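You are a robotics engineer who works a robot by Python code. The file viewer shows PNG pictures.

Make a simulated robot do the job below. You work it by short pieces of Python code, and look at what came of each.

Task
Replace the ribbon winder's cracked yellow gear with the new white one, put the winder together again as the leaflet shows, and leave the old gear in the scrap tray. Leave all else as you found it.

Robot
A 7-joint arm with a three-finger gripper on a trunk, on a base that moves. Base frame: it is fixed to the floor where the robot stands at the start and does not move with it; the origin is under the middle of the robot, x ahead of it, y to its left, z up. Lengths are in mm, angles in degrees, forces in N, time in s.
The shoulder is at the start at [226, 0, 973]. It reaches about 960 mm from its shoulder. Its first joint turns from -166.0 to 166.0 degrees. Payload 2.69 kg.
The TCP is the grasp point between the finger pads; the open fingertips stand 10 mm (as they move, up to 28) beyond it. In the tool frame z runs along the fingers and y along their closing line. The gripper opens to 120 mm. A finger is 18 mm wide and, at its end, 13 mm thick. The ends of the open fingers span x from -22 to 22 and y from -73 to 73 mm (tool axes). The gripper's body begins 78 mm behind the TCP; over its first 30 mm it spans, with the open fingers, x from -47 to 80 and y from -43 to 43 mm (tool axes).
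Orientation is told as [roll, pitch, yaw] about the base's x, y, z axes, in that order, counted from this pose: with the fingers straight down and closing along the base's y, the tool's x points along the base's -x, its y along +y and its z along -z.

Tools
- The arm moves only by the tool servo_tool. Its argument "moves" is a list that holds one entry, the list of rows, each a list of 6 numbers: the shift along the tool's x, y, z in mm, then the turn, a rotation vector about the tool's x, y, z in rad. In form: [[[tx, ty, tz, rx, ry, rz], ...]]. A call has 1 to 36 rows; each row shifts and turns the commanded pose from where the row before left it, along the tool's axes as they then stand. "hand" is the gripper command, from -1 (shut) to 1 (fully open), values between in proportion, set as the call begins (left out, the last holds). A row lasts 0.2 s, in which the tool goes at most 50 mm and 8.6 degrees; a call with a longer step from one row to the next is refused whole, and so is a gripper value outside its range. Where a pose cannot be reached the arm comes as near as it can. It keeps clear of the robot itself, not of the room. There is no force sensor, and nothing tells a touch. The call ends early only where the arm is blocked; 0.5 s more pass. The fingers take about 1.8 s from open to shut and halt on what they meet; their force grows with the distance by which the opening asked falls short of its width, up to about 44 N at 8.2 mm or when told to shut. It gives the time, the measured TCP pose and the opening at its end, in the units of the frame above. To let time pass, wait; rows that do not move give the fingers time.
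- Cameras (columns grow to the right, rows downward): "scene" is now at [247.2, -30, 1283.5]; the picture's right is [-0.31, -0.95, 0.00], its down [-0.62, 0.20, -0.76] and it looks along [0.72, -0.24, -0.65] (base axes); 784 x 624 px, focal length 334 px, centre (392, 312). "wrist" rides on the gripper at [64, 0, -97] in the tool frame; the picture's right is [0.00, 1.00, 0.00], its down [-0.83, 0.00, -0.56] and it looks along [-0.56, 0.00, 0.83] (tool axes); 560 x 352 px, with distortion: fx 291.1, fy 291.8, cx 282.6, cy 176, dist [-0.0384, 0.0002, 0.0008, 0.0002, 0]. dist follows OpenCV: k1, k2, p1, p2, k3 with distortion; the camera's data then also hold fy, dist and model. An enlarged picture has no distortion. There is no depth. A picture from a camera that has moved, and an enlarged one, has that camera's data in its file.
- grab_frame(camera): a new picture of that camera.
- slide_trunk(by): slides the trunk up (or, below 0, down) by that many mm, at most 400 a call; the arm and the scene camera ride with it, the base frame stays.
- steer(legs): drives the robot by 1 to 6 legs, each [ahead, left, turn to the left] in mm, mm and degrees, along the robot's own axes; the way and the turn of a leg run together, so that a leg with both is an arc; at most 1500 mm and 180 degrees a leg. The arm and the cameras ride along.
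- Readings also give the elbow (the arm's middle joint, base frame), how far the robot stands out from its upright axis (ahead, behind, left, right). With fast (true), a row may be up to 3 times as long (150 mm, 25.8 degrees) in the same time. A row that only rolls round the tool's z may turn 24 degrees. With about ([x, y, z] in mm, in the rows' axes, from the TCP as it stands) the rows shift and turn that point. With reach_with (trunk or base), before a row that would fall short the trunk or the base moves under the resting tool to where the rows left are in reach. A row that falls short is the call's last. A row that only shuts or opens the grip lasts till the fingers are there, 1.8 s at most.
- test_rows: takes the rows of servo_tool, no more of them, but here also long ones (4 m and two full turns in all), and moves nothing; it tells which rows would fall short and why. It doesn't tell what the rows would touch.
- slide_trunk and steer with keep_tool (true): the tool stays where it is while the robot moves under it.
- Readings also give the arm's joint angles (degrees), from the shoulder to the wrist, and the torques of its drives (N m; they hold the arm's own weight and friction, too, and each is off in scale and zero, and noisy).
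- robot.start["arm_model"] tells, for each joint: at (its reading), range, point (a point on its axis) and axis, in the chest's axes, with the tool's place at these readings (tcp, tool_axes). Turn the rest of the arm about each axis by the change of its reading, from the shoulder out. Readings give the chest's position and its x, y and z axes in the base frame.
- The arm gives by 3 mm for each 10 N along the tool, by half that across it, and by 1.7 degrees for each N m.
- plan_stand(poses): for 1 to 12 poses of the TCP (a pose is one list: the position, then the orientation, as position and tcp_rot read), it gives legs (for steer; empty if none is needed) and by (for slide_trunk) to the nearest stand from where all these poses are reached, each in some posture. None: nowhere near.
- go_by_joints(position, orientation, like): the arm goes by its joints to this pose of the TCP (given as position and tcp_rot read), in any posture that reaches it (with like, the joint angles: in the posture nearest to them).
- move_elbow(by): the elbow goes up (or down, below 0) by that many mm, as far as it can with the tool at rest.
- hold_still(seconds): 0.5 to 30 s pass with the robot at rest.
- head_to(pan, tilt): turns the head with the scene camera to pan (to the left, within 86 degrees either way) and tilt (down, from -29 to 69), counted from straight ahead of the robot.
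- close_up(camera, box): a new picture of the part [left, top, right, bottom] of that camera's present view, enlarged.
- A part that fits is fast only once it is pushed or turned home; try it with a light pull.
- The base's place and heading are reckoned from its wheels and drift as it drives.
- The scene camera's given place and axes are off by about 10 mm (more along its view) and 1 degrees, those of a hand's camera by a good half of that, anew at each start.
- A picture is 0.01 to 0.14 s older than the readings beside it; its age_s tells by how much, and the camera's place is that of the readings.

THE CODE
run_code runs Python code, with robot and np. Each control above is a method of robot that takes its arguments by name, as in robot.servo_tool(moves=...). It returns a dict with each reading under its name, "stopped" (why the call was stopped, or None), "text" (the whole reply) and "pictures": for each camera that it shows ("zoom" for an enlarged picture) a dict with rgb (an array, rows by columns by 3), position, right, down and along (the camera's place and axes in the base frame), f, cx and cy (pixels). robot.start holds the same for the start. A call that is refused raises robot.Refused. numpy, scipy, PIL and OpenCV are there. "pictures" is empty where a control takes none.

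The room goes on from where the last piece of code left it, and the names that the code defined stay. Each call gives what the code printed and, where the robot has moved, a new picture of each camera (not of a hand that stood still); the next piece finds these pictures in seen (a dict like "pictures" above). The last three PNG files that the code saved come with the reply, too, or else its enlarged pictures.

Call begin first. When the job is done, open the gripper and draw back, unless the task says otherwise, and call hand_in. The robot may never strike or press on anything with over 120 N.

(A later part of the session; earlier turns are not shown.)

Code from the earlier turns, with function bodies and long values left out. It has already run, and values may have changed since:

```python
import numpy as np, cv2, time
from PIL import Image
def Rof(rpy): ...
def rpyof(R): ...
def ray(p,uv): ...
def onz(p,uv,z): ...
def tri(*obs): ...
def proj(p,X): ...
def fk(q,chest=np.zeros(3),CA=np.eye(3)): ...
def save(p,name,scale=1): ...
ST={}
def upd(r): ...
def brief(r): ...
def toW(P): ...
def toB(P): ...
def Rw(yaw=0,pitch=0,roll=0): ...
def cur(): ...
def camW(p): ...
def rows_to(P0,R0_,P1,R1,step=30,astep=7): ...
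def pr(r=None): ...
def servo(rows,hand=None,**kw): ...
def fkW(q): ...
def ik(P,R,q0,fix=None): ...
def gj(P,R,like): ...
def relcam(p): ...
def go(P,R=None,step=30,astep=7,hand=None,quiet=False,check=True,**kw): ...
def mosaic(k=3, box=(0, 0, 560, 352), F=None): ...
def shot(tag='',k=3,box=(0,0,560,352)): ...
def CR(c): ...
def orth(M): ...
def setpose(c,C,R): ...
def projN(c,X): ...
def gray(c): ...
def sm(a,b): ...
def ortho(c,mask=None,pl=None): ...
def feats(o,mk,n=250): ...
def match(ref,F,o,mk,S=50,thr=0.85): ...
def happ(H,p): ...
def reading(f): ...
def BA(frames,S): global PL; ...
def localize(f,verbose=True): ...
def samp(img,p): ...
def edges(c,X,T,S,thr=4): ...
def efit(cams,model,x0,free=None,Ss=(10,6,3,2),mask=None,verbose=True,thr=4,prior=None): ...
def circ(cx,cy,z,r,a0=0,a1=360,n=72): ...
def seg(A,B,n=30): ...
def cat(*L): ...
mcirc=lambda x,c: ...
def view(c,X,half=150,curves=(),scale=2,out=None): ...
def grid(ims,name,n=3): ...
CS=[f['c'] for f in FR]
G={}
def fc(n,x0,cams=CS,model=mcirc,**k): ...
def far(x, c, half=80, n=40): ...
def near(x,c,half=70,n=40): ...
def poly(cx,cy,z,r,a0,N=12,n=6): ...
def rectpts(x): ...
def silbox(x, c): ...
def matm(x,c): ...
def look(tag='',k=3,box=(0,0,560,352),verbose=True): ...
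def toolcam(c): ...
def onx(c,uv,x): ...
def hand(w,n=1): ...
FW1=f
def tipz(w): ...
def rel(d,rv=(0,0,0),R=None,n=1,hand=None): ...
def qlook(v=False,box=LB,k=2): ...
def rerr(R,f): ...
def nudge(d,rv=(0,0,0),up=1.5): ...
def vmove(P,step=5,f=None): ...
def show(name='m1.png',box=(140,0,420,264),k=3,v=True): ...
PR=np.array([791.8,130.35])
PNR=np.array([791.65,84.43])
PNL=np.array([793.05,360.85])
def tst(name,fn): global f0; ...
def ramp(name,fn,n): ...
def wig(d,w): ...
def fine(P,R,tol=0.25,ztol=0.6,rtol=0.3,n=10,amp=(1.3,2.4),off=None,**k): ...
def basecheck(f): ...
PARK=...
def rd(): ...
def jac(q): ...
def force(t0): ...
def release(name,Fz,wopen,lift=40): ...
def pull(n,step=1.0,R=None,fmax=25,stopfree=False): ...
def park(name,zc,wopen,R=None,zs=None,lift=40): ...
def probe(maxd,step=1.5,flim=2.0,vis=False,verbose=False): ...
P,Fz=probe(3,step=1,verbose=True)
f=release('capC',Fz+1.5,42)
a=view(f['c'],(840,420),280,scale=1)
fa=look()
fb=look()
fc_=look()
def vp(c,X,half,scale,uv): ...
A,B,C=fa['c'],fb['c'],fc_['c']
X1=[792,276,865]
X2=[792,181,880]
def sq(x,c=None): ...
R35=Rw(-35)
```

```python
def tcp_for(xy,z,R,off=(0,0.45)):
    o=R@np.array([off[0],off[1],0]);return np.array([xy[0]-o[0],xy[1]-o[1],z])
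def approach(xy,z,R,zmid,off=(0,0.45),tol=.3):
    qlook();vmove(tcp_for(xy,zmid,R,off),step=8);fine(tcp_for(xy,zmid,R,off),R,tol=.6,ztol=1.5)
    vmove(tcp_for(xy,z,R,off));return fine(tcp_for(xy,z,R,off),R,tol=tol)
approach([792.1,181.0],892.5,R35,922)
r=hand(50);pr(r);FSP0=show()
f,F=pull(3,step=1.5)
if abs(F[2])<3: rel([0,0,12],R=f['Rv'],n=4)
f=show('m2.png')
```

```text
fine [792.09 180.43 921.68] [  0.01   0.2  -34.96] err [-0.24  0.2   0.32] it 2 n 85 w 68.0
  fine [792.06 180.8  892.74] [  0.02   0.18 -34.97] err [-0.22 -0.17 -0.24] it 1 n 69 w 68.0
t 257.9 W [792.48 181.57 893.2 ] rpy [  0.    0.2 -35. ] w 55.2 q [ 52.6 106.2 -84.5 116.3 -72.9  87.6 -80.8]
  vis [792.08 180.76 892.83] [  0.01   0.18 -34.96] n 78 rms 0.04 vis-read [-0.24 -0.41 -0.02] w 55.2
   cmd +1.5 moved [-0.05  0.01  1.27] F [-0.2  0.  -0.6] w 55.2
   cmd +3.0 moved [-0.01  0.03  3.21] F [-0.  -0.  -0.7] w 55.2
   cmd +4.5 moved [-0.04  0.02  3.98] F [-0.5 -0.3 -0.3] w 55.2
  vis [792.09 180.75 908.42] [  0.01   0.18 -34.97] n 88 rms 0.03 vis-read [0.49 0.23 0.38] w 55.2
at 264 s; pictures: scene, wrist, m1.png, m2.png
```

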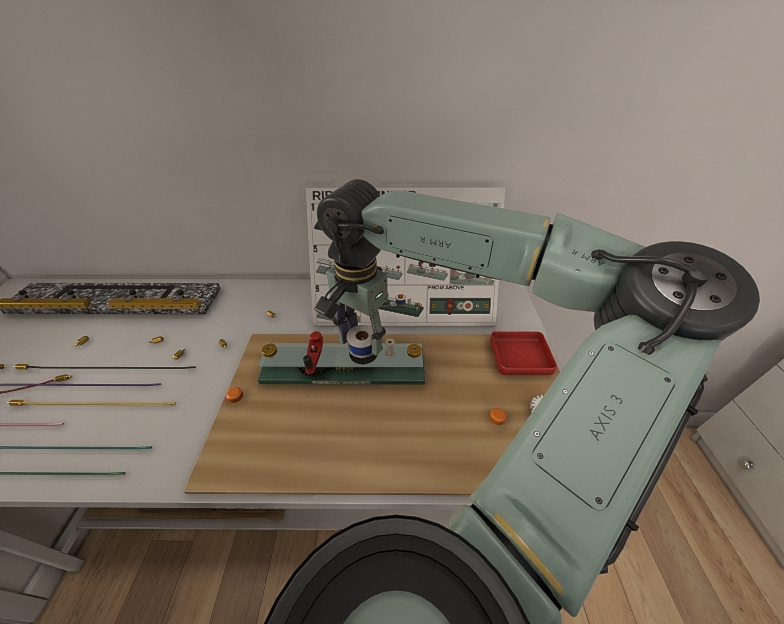

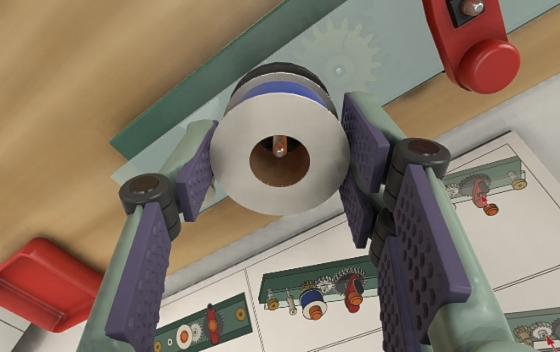

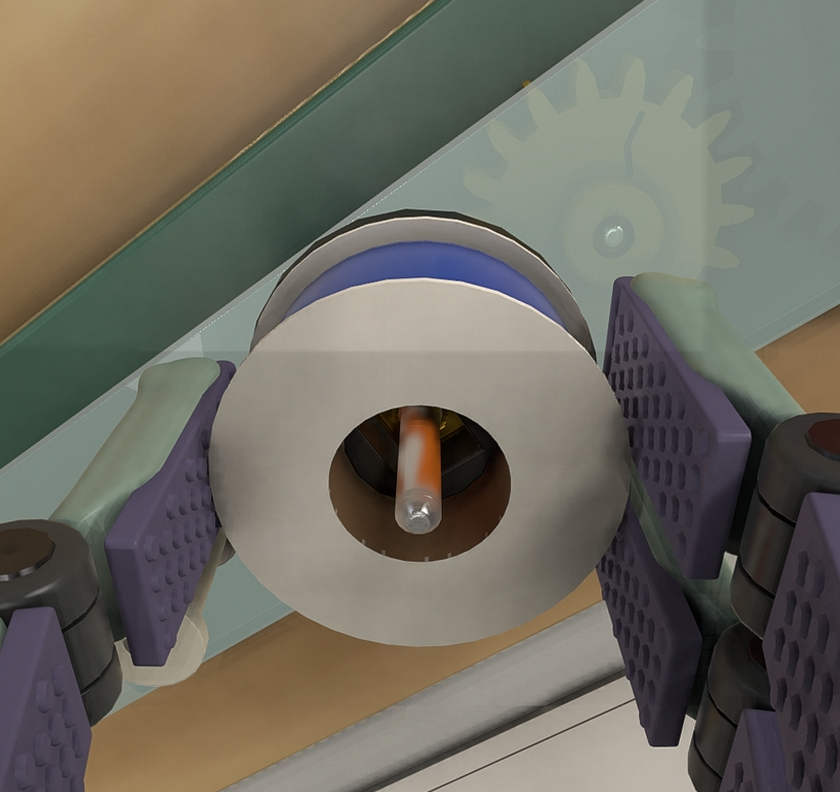

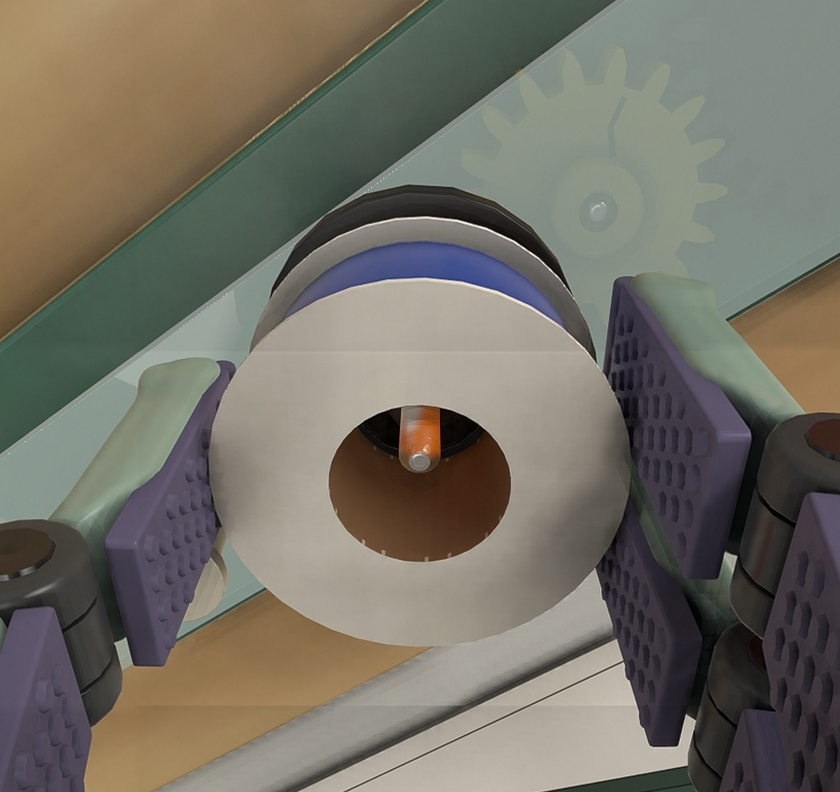

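```python
print('tray',[onz(FW1['c'],u,832) for u in((975,585),(585,580),(955,790),(625,790))])
rel([0,0,44],R=f['Rv'],n=8)
f=park('spool',842.2,68,lift=60);a=view(f['c'],(840,420),280,scale=1)
go([800,20,945],Rw(0),quiet=True)
go([750,150,935],Rw(0),hand=1);fa=look()
go([800,230,935],Rw(0,12));fb=look()
go([800,181,935],Rw(0));fc_=look()
Image.fromarray(a).save('m2.png')
grid([view(f['c'],[792,181,865],180,scale=1.55) for f in(fa,fb,fc_)],'v.png')
```

```text
tray [array([779.42, -83.72, 832.  ]), array([ 778.61, -191.71,  832.  ]), array([865.24, -83.03, 832.  ]), array([ 866.48, -192.81,  832.  ])]
   cmd 842.1 z 843.19 lag 1.13 xy [1.6  0.62] F [0.1 0.1 2.4]
  parked spool [834.1   -4.03 843.19]
t 279.8 W [749.63 150.8  933.6 ] rpy [-0.3  0.  -0.3] w 120.2 q [  60.1  104.7  -74.9  122.5  -69.5   94.7 -114.5]
  vis [749.7  149.67 933.56] [-0.12  0.13 -0.3 ] n 149 rms 0.03 vis-read [ 0.52 -0.03  0.33] w 120.2
t 281.6 W [801.14 229.82 935.7 ] rpy [ 0.1 12.   0.3] w 120.2 q [  40.   104.7  -81.8  101.   -63.2  100.4 -115.9]
  vis [801.54 229.34 935.45] [-0.04 11.88  0.18] n 95 rms 0.03 vis-read [-0.16 -0.09  0.35] w 120.2
t 282.9 W [798.58 181.05 934.1 ] rpy [ 0.  -0.1 -0.2] w 120.2 q [  51.7  105.7  -78.6  113.   -71.3   93.9 -116.1]
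  vis [799.06 180.5  934.51] [-0.07  0.   -0.28] n 147 rms 0.07 vis-read [ 0.25 -0.42  0.34] w 120.2
at 283 s; pictures: scene, wrist, m2.png, v.png
```

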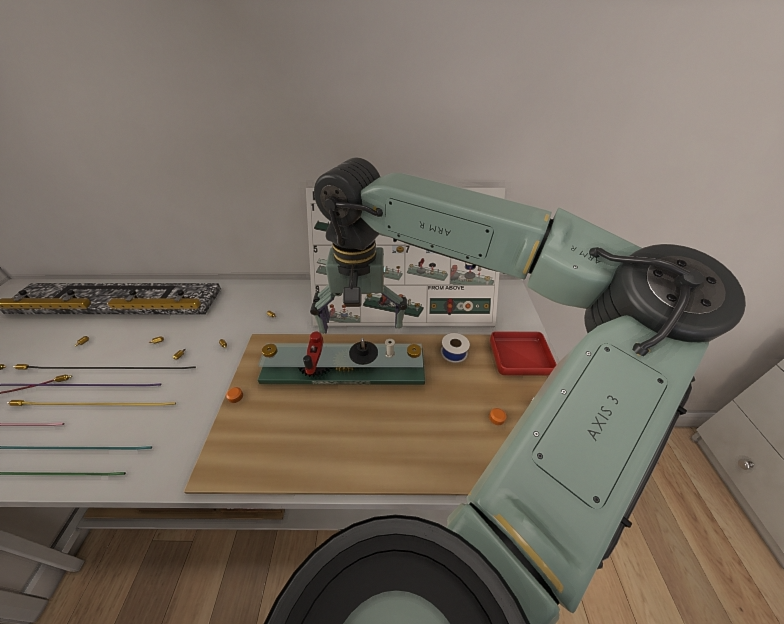

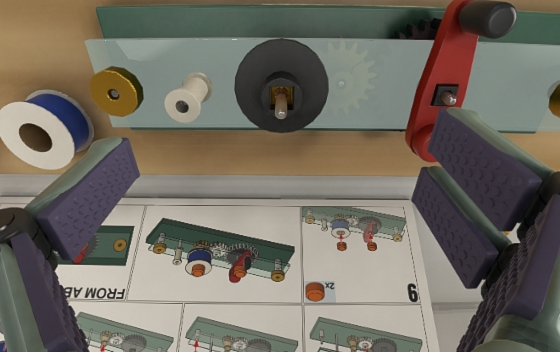

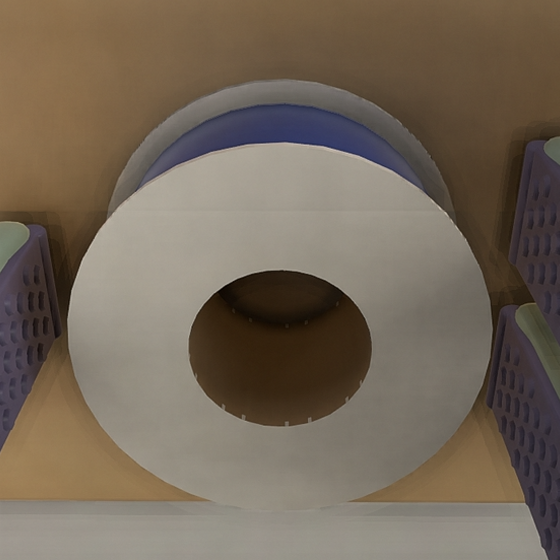

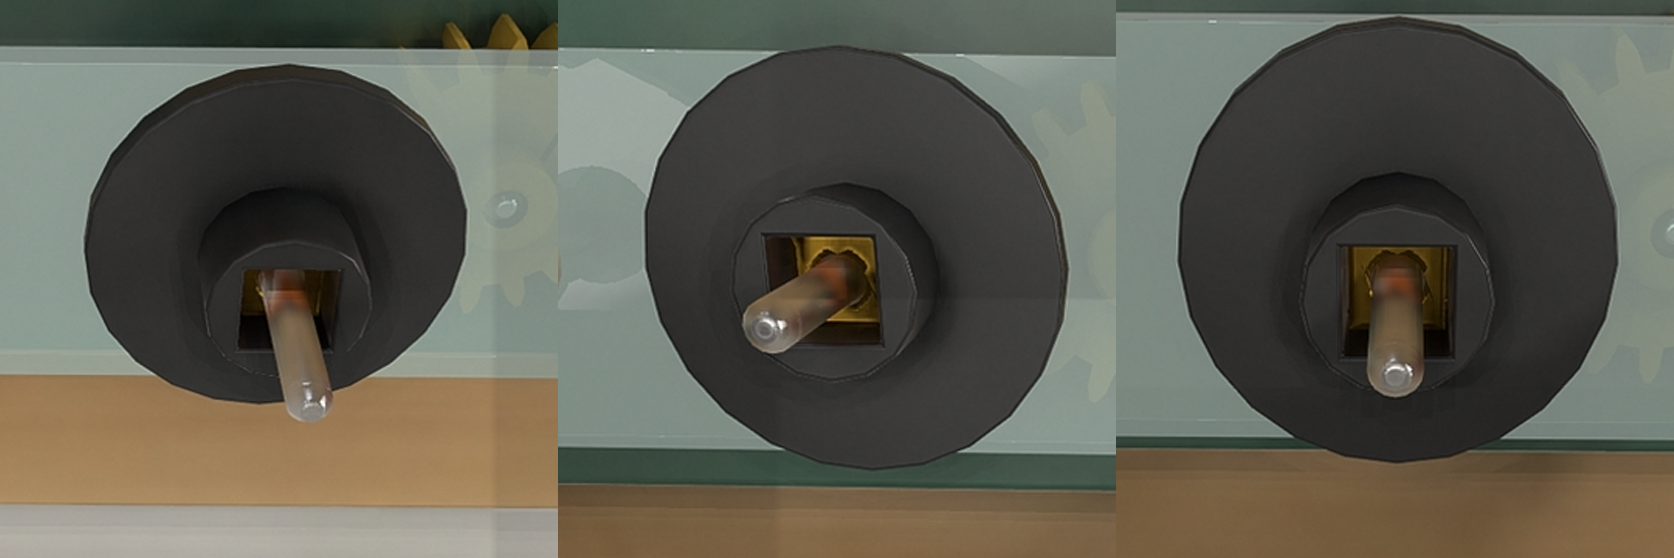

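```python
A,B,C=fa['c'],fb['c'],fc_['c'];X1=[792,181,865]
Xc,e=tri((A,vp(A,X1,180,1.55,(244,269))),(B,vp(B,X1,180,1.55,(762-558,233))),(C,vp(C,X1,180,1.55,(1338-1116,245))));print(Xc,e)
fc('platHole',[792.05,181.1,Xc[2],6.8,-.3],cams=[A,B,C],model=sq,Ss=(4,3,2),thr=2)
fc('platBoss',[792.05,181.1,Xc[2],11.2],cams=[A,B,C],Ss=(5,3,2),thr=2)
fc('platTop',[792.05,181.1,858.2,27.8],cams=[A,B,C],Ss=(5,3,2),model=far)
R90=Rw(-90)
go([PR[0],PR[1],940],R90,hand=30/60-1)
approach(PR,881,R90,920,off=(0,.7));f=show()
```

```text
[785.19 174.63 873.15] [0.04 0.08 0.1 ]
platHole   fit [792.17 181.44 872.7    6.67  -0.07] inl 96/105 of 144 rms 0.34
platBoss   fit [792.27 181.24 872.67  11.3 ] inl 139/168 of 216 rms 0.46
platTop   fit [792.11 181.23 857.59  27.69] inl 102/103 of 120 rms 0.29
t 286.3 W [791.14 128.56 940.6 ] rpy [  0.2   0.1 -90.1] w 30.5 q [ 60.4 110.  -79.5 114.7 -67.7  90.6 -33.6]
  fine [791.16 130.32 919.97] [  0.21   0.1  -89.9 ] err [-0.06  0.03  0.03] it 0 n 39 w 30.5
  fine [791.07 130.1  881.12] [  0.23   0.08 -89.94] err [ 0.03  0.25 -0.12] it 1 n 17 w 30.4
  vis [791.09 130.09 881.05] [  0.23   0.06 -89.95] n 18 rms 0.06 vis-read [-0.15 -0.26  0.28] w 30.4
at 292 s; pictures: scene, wrist, m1.png
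```

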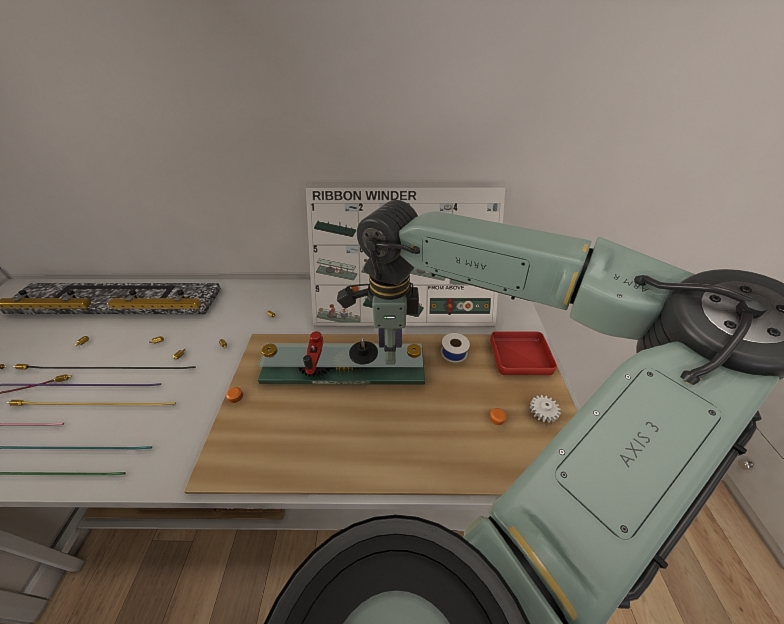

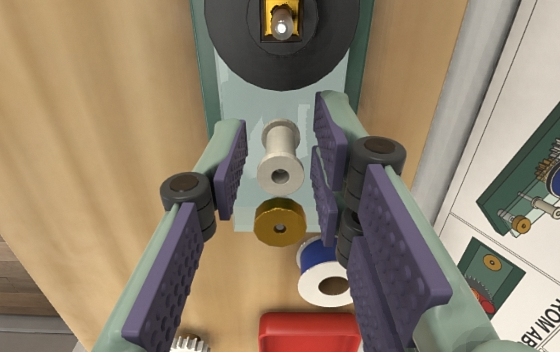

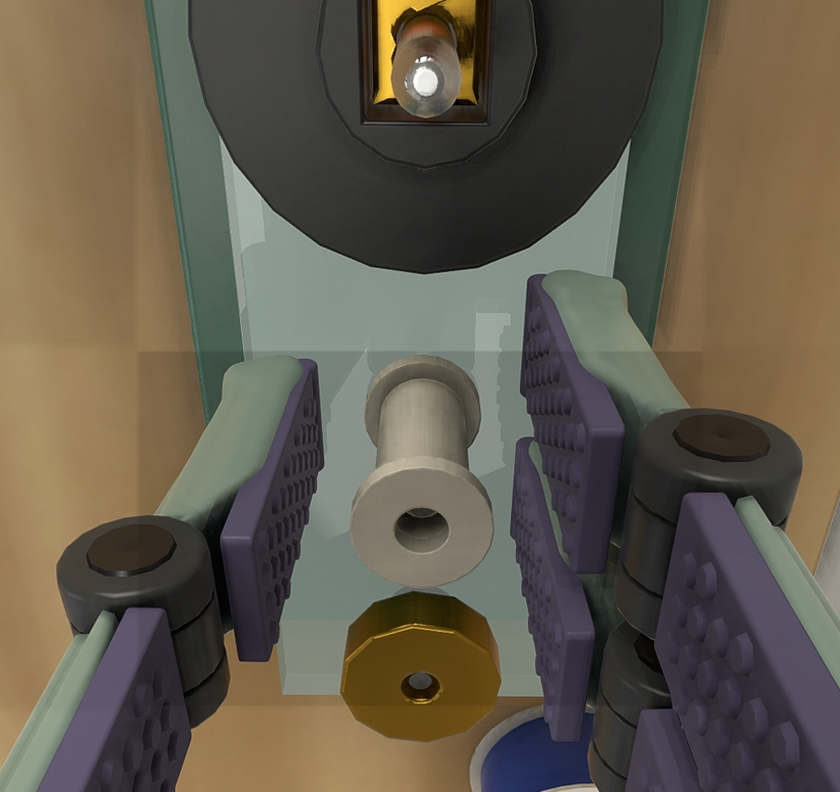

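```python
r=hand(11.5);pr(r);FRO0=show()
f,F=pull(2,step=1.5)
assert abs(F[2])<3
rel([0,0,62],R=f['Rv'],n=12);f=show('m2.png')
f=park('roller',837.2,30,R=Rw(0),lift=56);a=view(f['c'],(840,420),280,scale=1);Image.fromarray(a).save('m3.png')
```

```text
t 293.2 W [790.09 129.34 881.1 ] rpy [  0.2   0.2 -89.9] w 15.1 q [ 60.  106.2 -85.8 118.1 -73.9  85.8 -31.9]
  vis [790.85 130.1  882.08] [  0.23   0.08 -89.93] n 22 rms 0.06 vis-read [0.35 0.91 0.71] w 15.1
   cmd +1.5 moved [ 0.06 -0.01  0.08] F [ 1.1 -0.2 -2.5] w 15.1
   cmd +3.0 moved [-0.   -0.04  1.21] F [ 1.   0.2 -3. ] w 15.1
  vis [790.77 130.4  945.5 ] [  0.2    0.09 -89.91] n 105 rms 0.04 vis-read [-0.61 -0.24 -0.22] w 15.1
   cmd 836.6 z 838.87 lag 2.30 xy [0.2  0.42] F [ 0.4 -0.7  5. ]
  parked roller [671.47  15.59 838.87]
at 314 s; pictures: scene, wrist, m1.png, m2.png, m3.png
```

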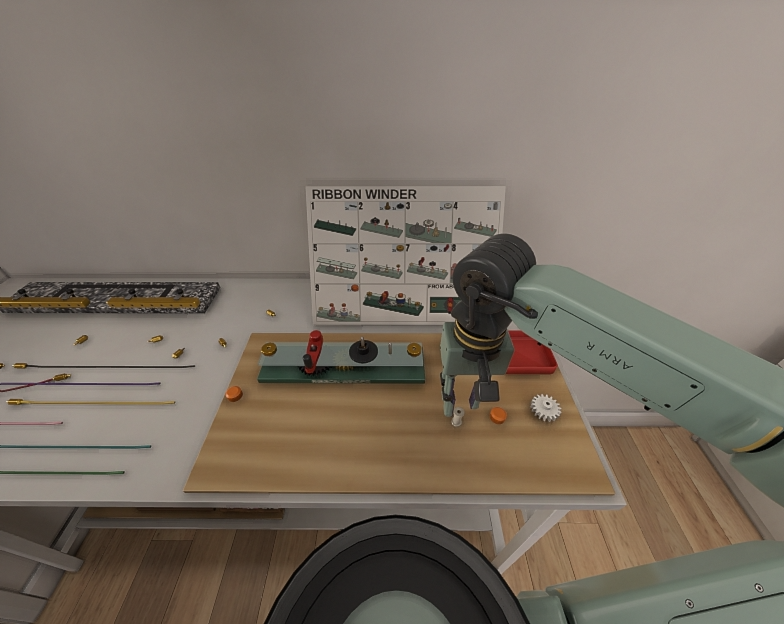

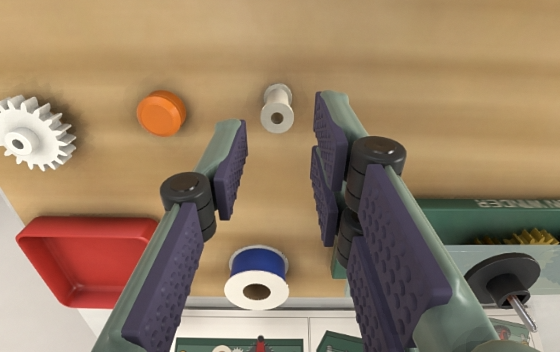

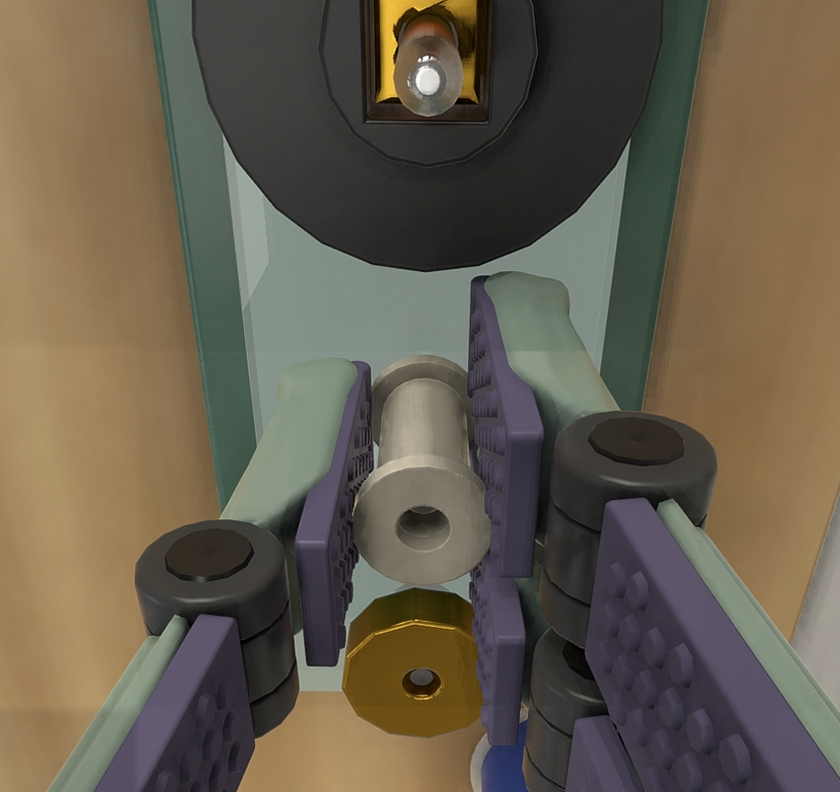

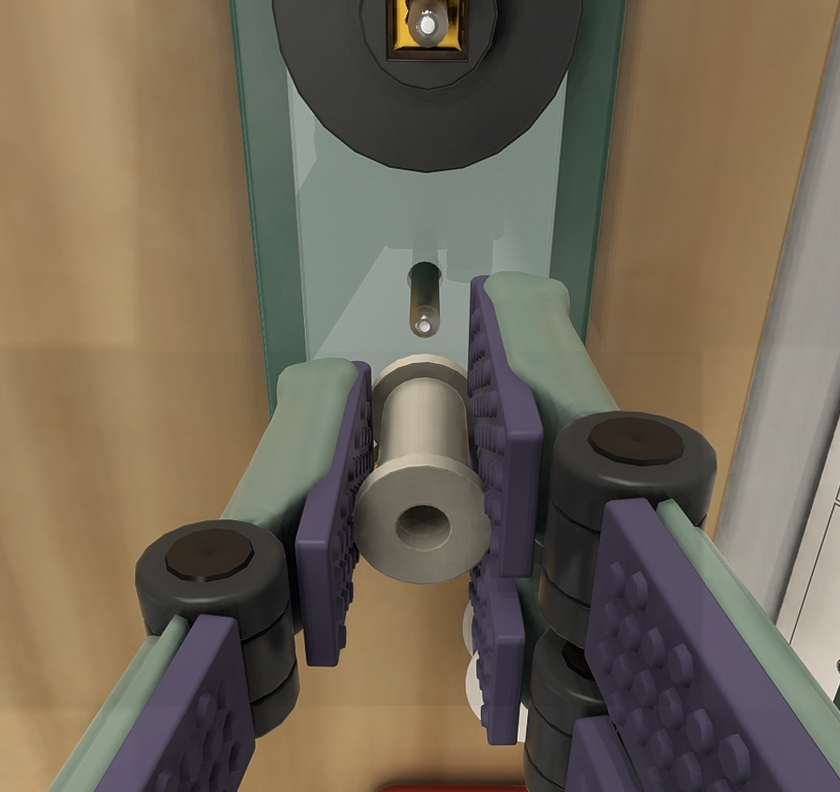

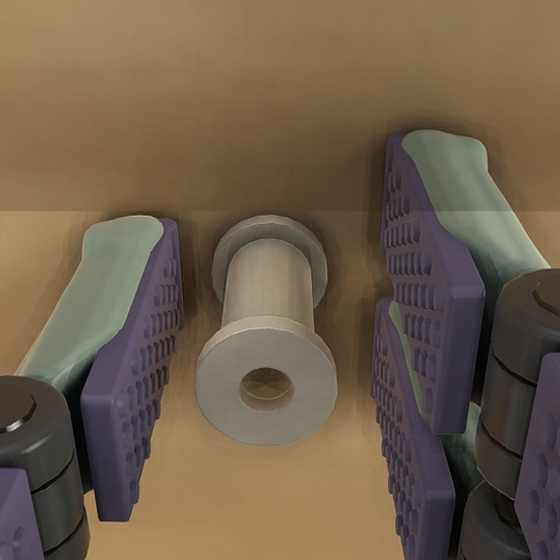

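```python
go([700,40,945],Rw(0),quiet=True);go([792,181,945],Rw(0),hand=38/60-1)
approach([792.15,181.25],887.7,Rw(0),915,off=(0,.6))
r=hand(16);pr(r);FPL0=show()
f,F=pull(3,step=1.5)
assert abs(F[2])<4
rel([0,0,55],R=f['Rv'],n=12);f=show('m2.png')
```

```text
t 316.5 W [791.58 184.98 942.9 ] rpy [-0.2  0.3 -0.1] w 38.2 q [  52.1  108.2  -78.5  113.5  -68.6   93.2 -116.1]
  fine [791.89 180.13 915.43] [-0.11  0.11 -0.09] err [ 0.26  0.52 -0.43] it 0 n 100 w 38.2
  fine [791.94 180.57 887.59] [-0.11  0.14 -0.09] err [0.21 0.08 0.11] it 4 n 69 w 38.2
t 326.5 W [791.09 179.63 888.3 ] rpy [ 0.   0.1 -0.1] w 22.4 q [  52.3  104.3  -84.1  116.6  -74.5   88.9 -114.9]
  vis [792.   180.59 887.55] [-0.12  0.14 -0.11] n 58 rms 0.09 vis-read [ 0.09  0.45 -0.52] w 22.4
   cmd +1.5 moved [ 0.   -0.02  0.91] F [-0.5  0.   0.1] w 22.4
   cmd +3.0 moved [0.   0.02 2.12] F [-0.4  0.   0. ] w 22.4
   cmd +4.5 moved [-0.07  0.02  3.38] F [-0.2  0.  -0.1] w 22.4
  vis [791.96 180.56 946.36] [-0.13  0.13 -0.11] n 138 rms 0.04 vis-read [ 0.34 -0.5   0.49] w 22.4
at 334 s; pictures: scene, wrist, m1.png, m2.png
```

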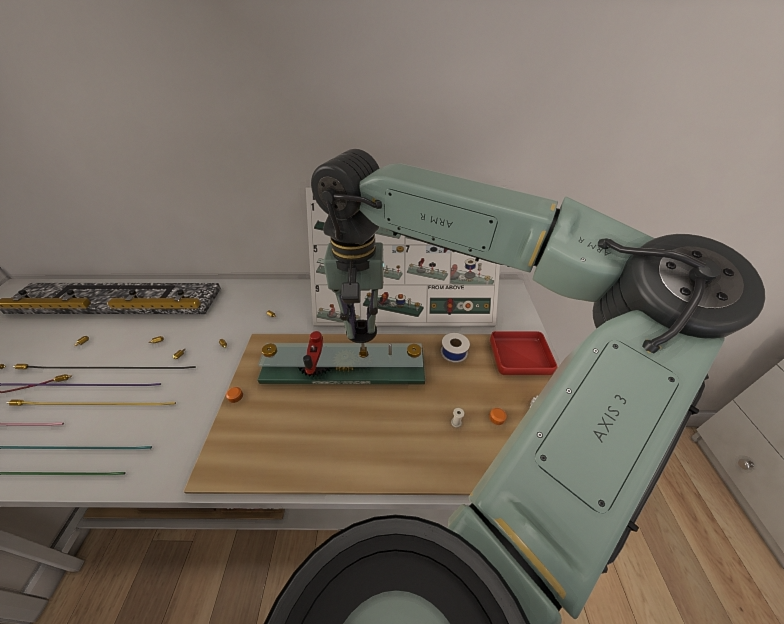

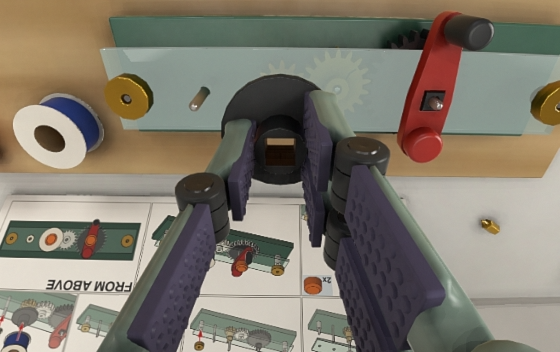

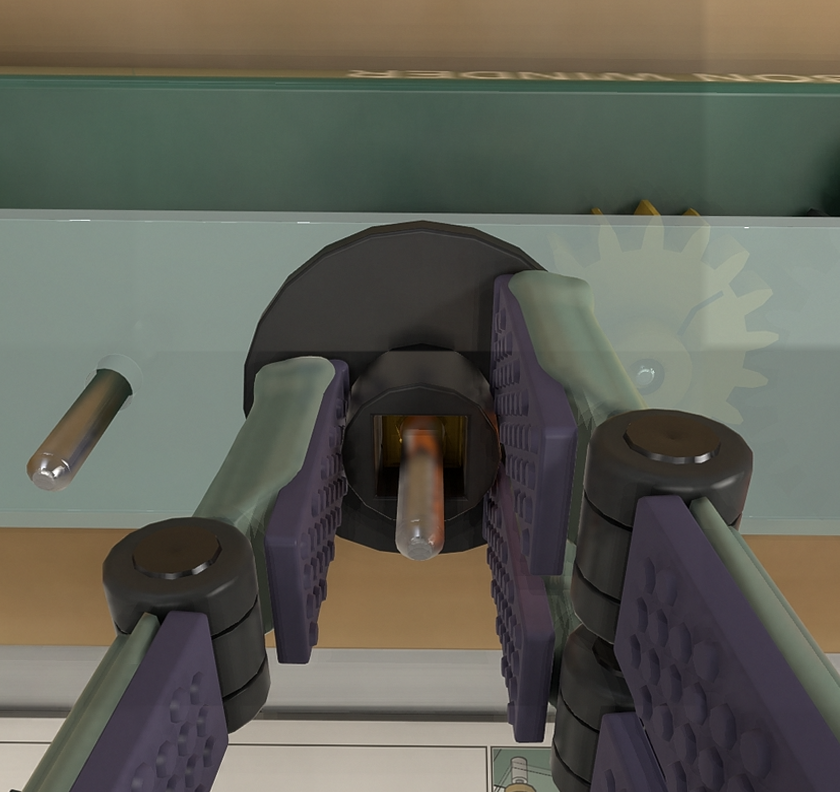

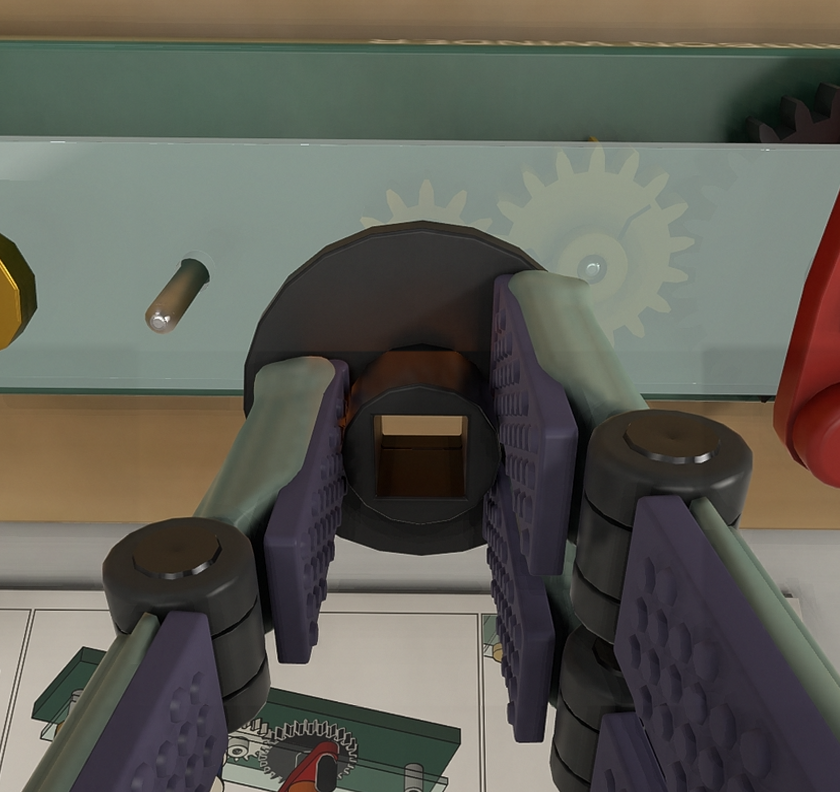

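```python
f=park('platter',841.9,38,lift=60);a=view(f['c'],(840,420),280,scale=1);Image.fromarray(a).save('m3.png')
go([760,20,945],Rw(0),quiet=True);go([792,276,945],Rw(0),hand=38/60-1)
approach([792.37,275.97],882.3,Rw(-.25),912,off=(0,.3))
r=hand(17);pr(r);FCR0=show()
f,F=pull(3,step=1.5)
assert abs(F[2])<4
rel([0,0,55],R=f['Rv'],n=12);f=show('m2.png')
```

```text
cmd 841.0 z 843.21 lag 2.23 xy [-1.44  1.02] F [ 1.3 -0.6  5.1]
  parked platter [752.21  -1.38 843.2 ]
t 350.2 W [792.01 274.45 947.5 ] rpy [ 0.2  0.1 -0.1] w 37.9 q [  38.6  110.5  -81.1  109.2  -67.7   91.1 -107.3]
  fine [792.3  275.28 911.13] [ 0.25 -0.05 -0.1 ] err [0.07 0.39 0.87] it 2 n 74 w 37.9
  fine [792.21 275.62 882.45] [ 0.24  0.01 -0.12] err [ 0.16  0.05 -0.15] it 2 n 62 w 37.9
t 360.6 W [791.93 276.02 883.  ] rpy [ 0.2  0.  -0.1] w 25.9 q [  38.1  106.   -87.4  112.5  -74.2   86.  -105.6]
  vis [792.22 275.63 882.38] [ 0.25 -0.01 -0.13] n 62 rms 0.03 vis-read [ 0.09 -0.21 -0.3 ] w 25.9
   cmd +1.5 moved [ 0.03 -0.02  0.74] F [-0.1 -0.5 -0.1] w 25.9
   cmd +3.0 moved [ 0.05 -0.04  2.56] F [-0. -0.  0.] w 25.9
   cmd +4.5 moved [ 0.11 -0.03  3.45] F [-0.2 -0.3  0.1] w 25.9
  vis [792.39 275.46 941.52] [ 0.24 -0.06 -0.12] n 92 rms 0.06 vis-read [-0.32 -0.78  0.48] w 25.9
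at 368 s; pictures: scene, wrist, m3.png, m1.png, m2.png
```

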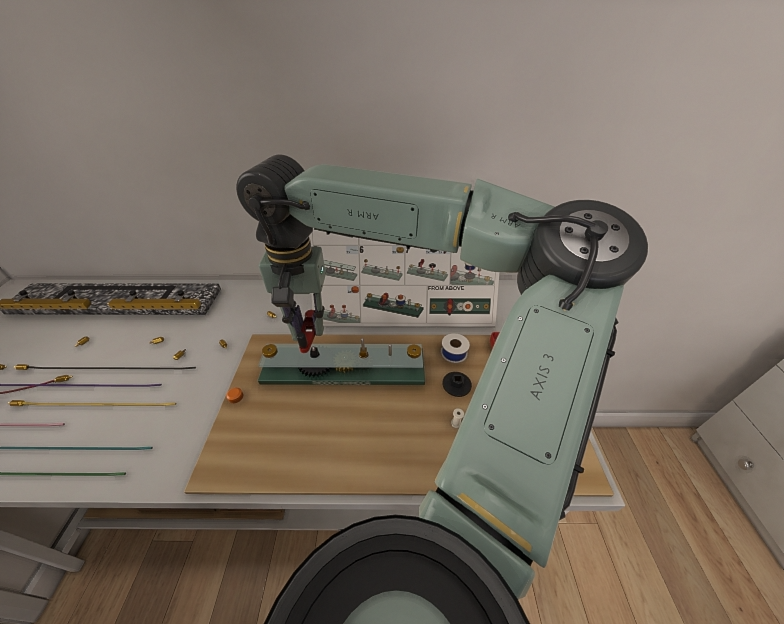

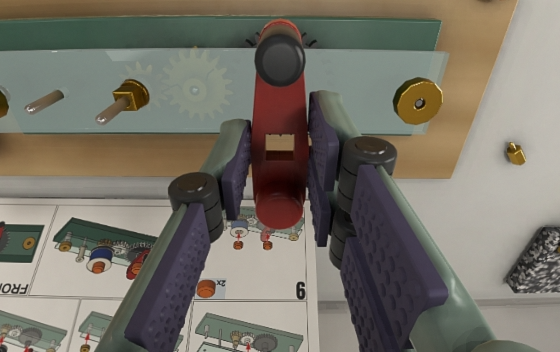

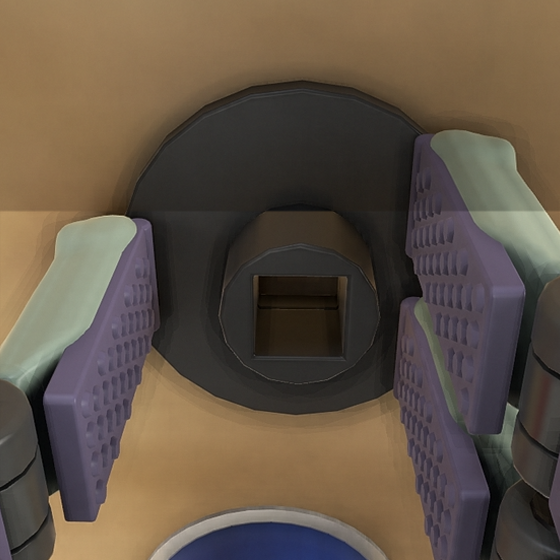

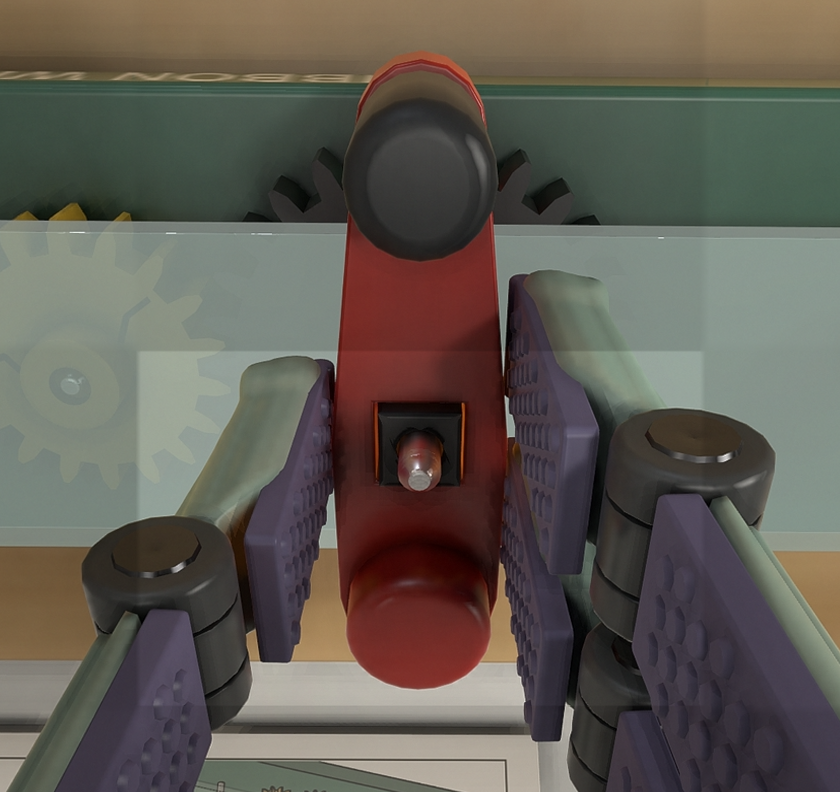

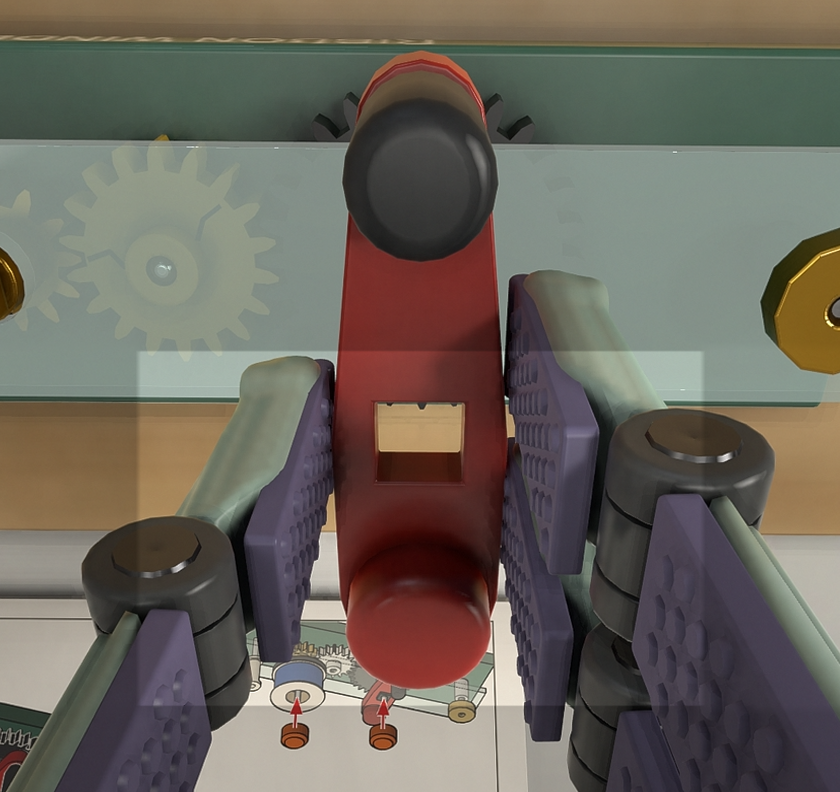

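```python
PARK['crank']=(632,413)
f=park('crank',837,38,lift=64);a=view(f['c'],(840,400),380,scale=.8);Image.fromarray(a).save('m3.png')
go([680,400,940],Rw(0),quiet=True);go([760,330,925],Rw(0),hand=1);fa=look()
go([795,355,925],Rw(0));fb=look()
go([760,200,935],Rw(0));fc_=look()
go([795,90,925],Rw(0));fd=look()
NF=[fa,fb,fc_,fd]
def nutm(x,c): return poly(*x[:5])
def nutfar(x,c):
    X,T=poly(*x[:5]);d=x[:2]-c['position'][:2];a=np.degrees(np.arctan2(d[1],d[0]))
    k0=int(np.round((a-x[4])/30))-3
    idx=(np.arange(36)+k0*6)%72
    return X[idx],T[idx]
def fitnut(cams,xy,z=865.2,free=(0,1,4)):
    best=None
    for a0 in range(0,30,5):
        x=np.array([xy[0],xy[1],z,14.0,a0]);sc=0
        for c in cams:
            X,T=nutfar(x,c);q,nn,ok=edges(c,X,T,5);e=((projN(c,X)-q)*nn).sum(1)[ok];sc+=np.std(e)
        if best is None or sc<best[0]: best=(sc,x)
    return efit(cams,nutfar,best[1],free=free,Ss=(5,3,2))
G['nutL']=fitnut([fa['c'],fb['c']],PNL,free=(0,1,2,3,4));G['nutR']=fitnut([fd['c'],CS[2],CS[10]],PNR,free=(0,1,2,3,4))
grid([view(fb['c'],[*PNL,865],110,[nutm(G['nutL'],0)],2.5),view(fd['c'],[*PNR,865],110,[nutm(G['nutR'],0)],2.5)],'v.png',2);save(fc_['c'],'m1.png')
```

```text
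cmd 836.4 z 837.11 lag 0.66 xy [ 0.07 -0.46] F [0.2 0.1 3.3]
  parked crank [631.51 413.   837.11]
t 383.4 W [761.15 330.46 924.2 ] rpy [-0.3 -0.3  0.3] w 119.1 q [ 30.3 105.2 -80.  111.6 -72.6  93.7 -97.1]
  vis [761.38 329.38 925.04] [-0.3  -0.35  0.32] n 73 rms 0.03 vis-read [-0.21 -0.75  0.54] w 119.6
t 384.8 W [794.71 355.89 926.1 ] rpy [-0.4  0.3 -0.1] w 119.6 q [  24.5  105.   -82.3  102.5  -73.5   94.6 -100.2]
  vis [794.59 355.04 925.61] [ 0.08  0.25 -0.2 ] n 54 rms 0.04 vis-read [-0.19 -0.77  0.11] w 119.6
t 386.9 W [759.17 199.28 935.2 ] rpy [ 0.  -0.1 -0. ] w 119.6 q [  51.1  102.4  -74.4  119.6  -71.4   97.  -108.5]
  vis [760.27 199.07 934.45] [-0.21  0.04 -0.15] n 123 rms 0.03 vis-read [ 0.4  -0.55 -0.22] w 119.6
t 388.7 W [797.03  91.15 924.8 ] rpy [-0.1  0.2 -0.1] w 119.6 q [  62.5   98.7  -75.1  114.3  -75.8   99.9 -125.6]
  vis [796.56  90.87 925.46] [-0.23  0.04 -0.13] n 135 rms 0.04 vis-read [-0.8  -0.41  0.27] w 119.6
   fit [793.04 360.85 865.32  13.97   5.39] inl 72/72 of 72 rms 0.05
   fit [791.67  84.4  865.3   13.94   5.03] inl 106/106 of 108 rms 0.11
at 389 s; pictures: scene, wrist, m3.png, v.png, m1.png
```

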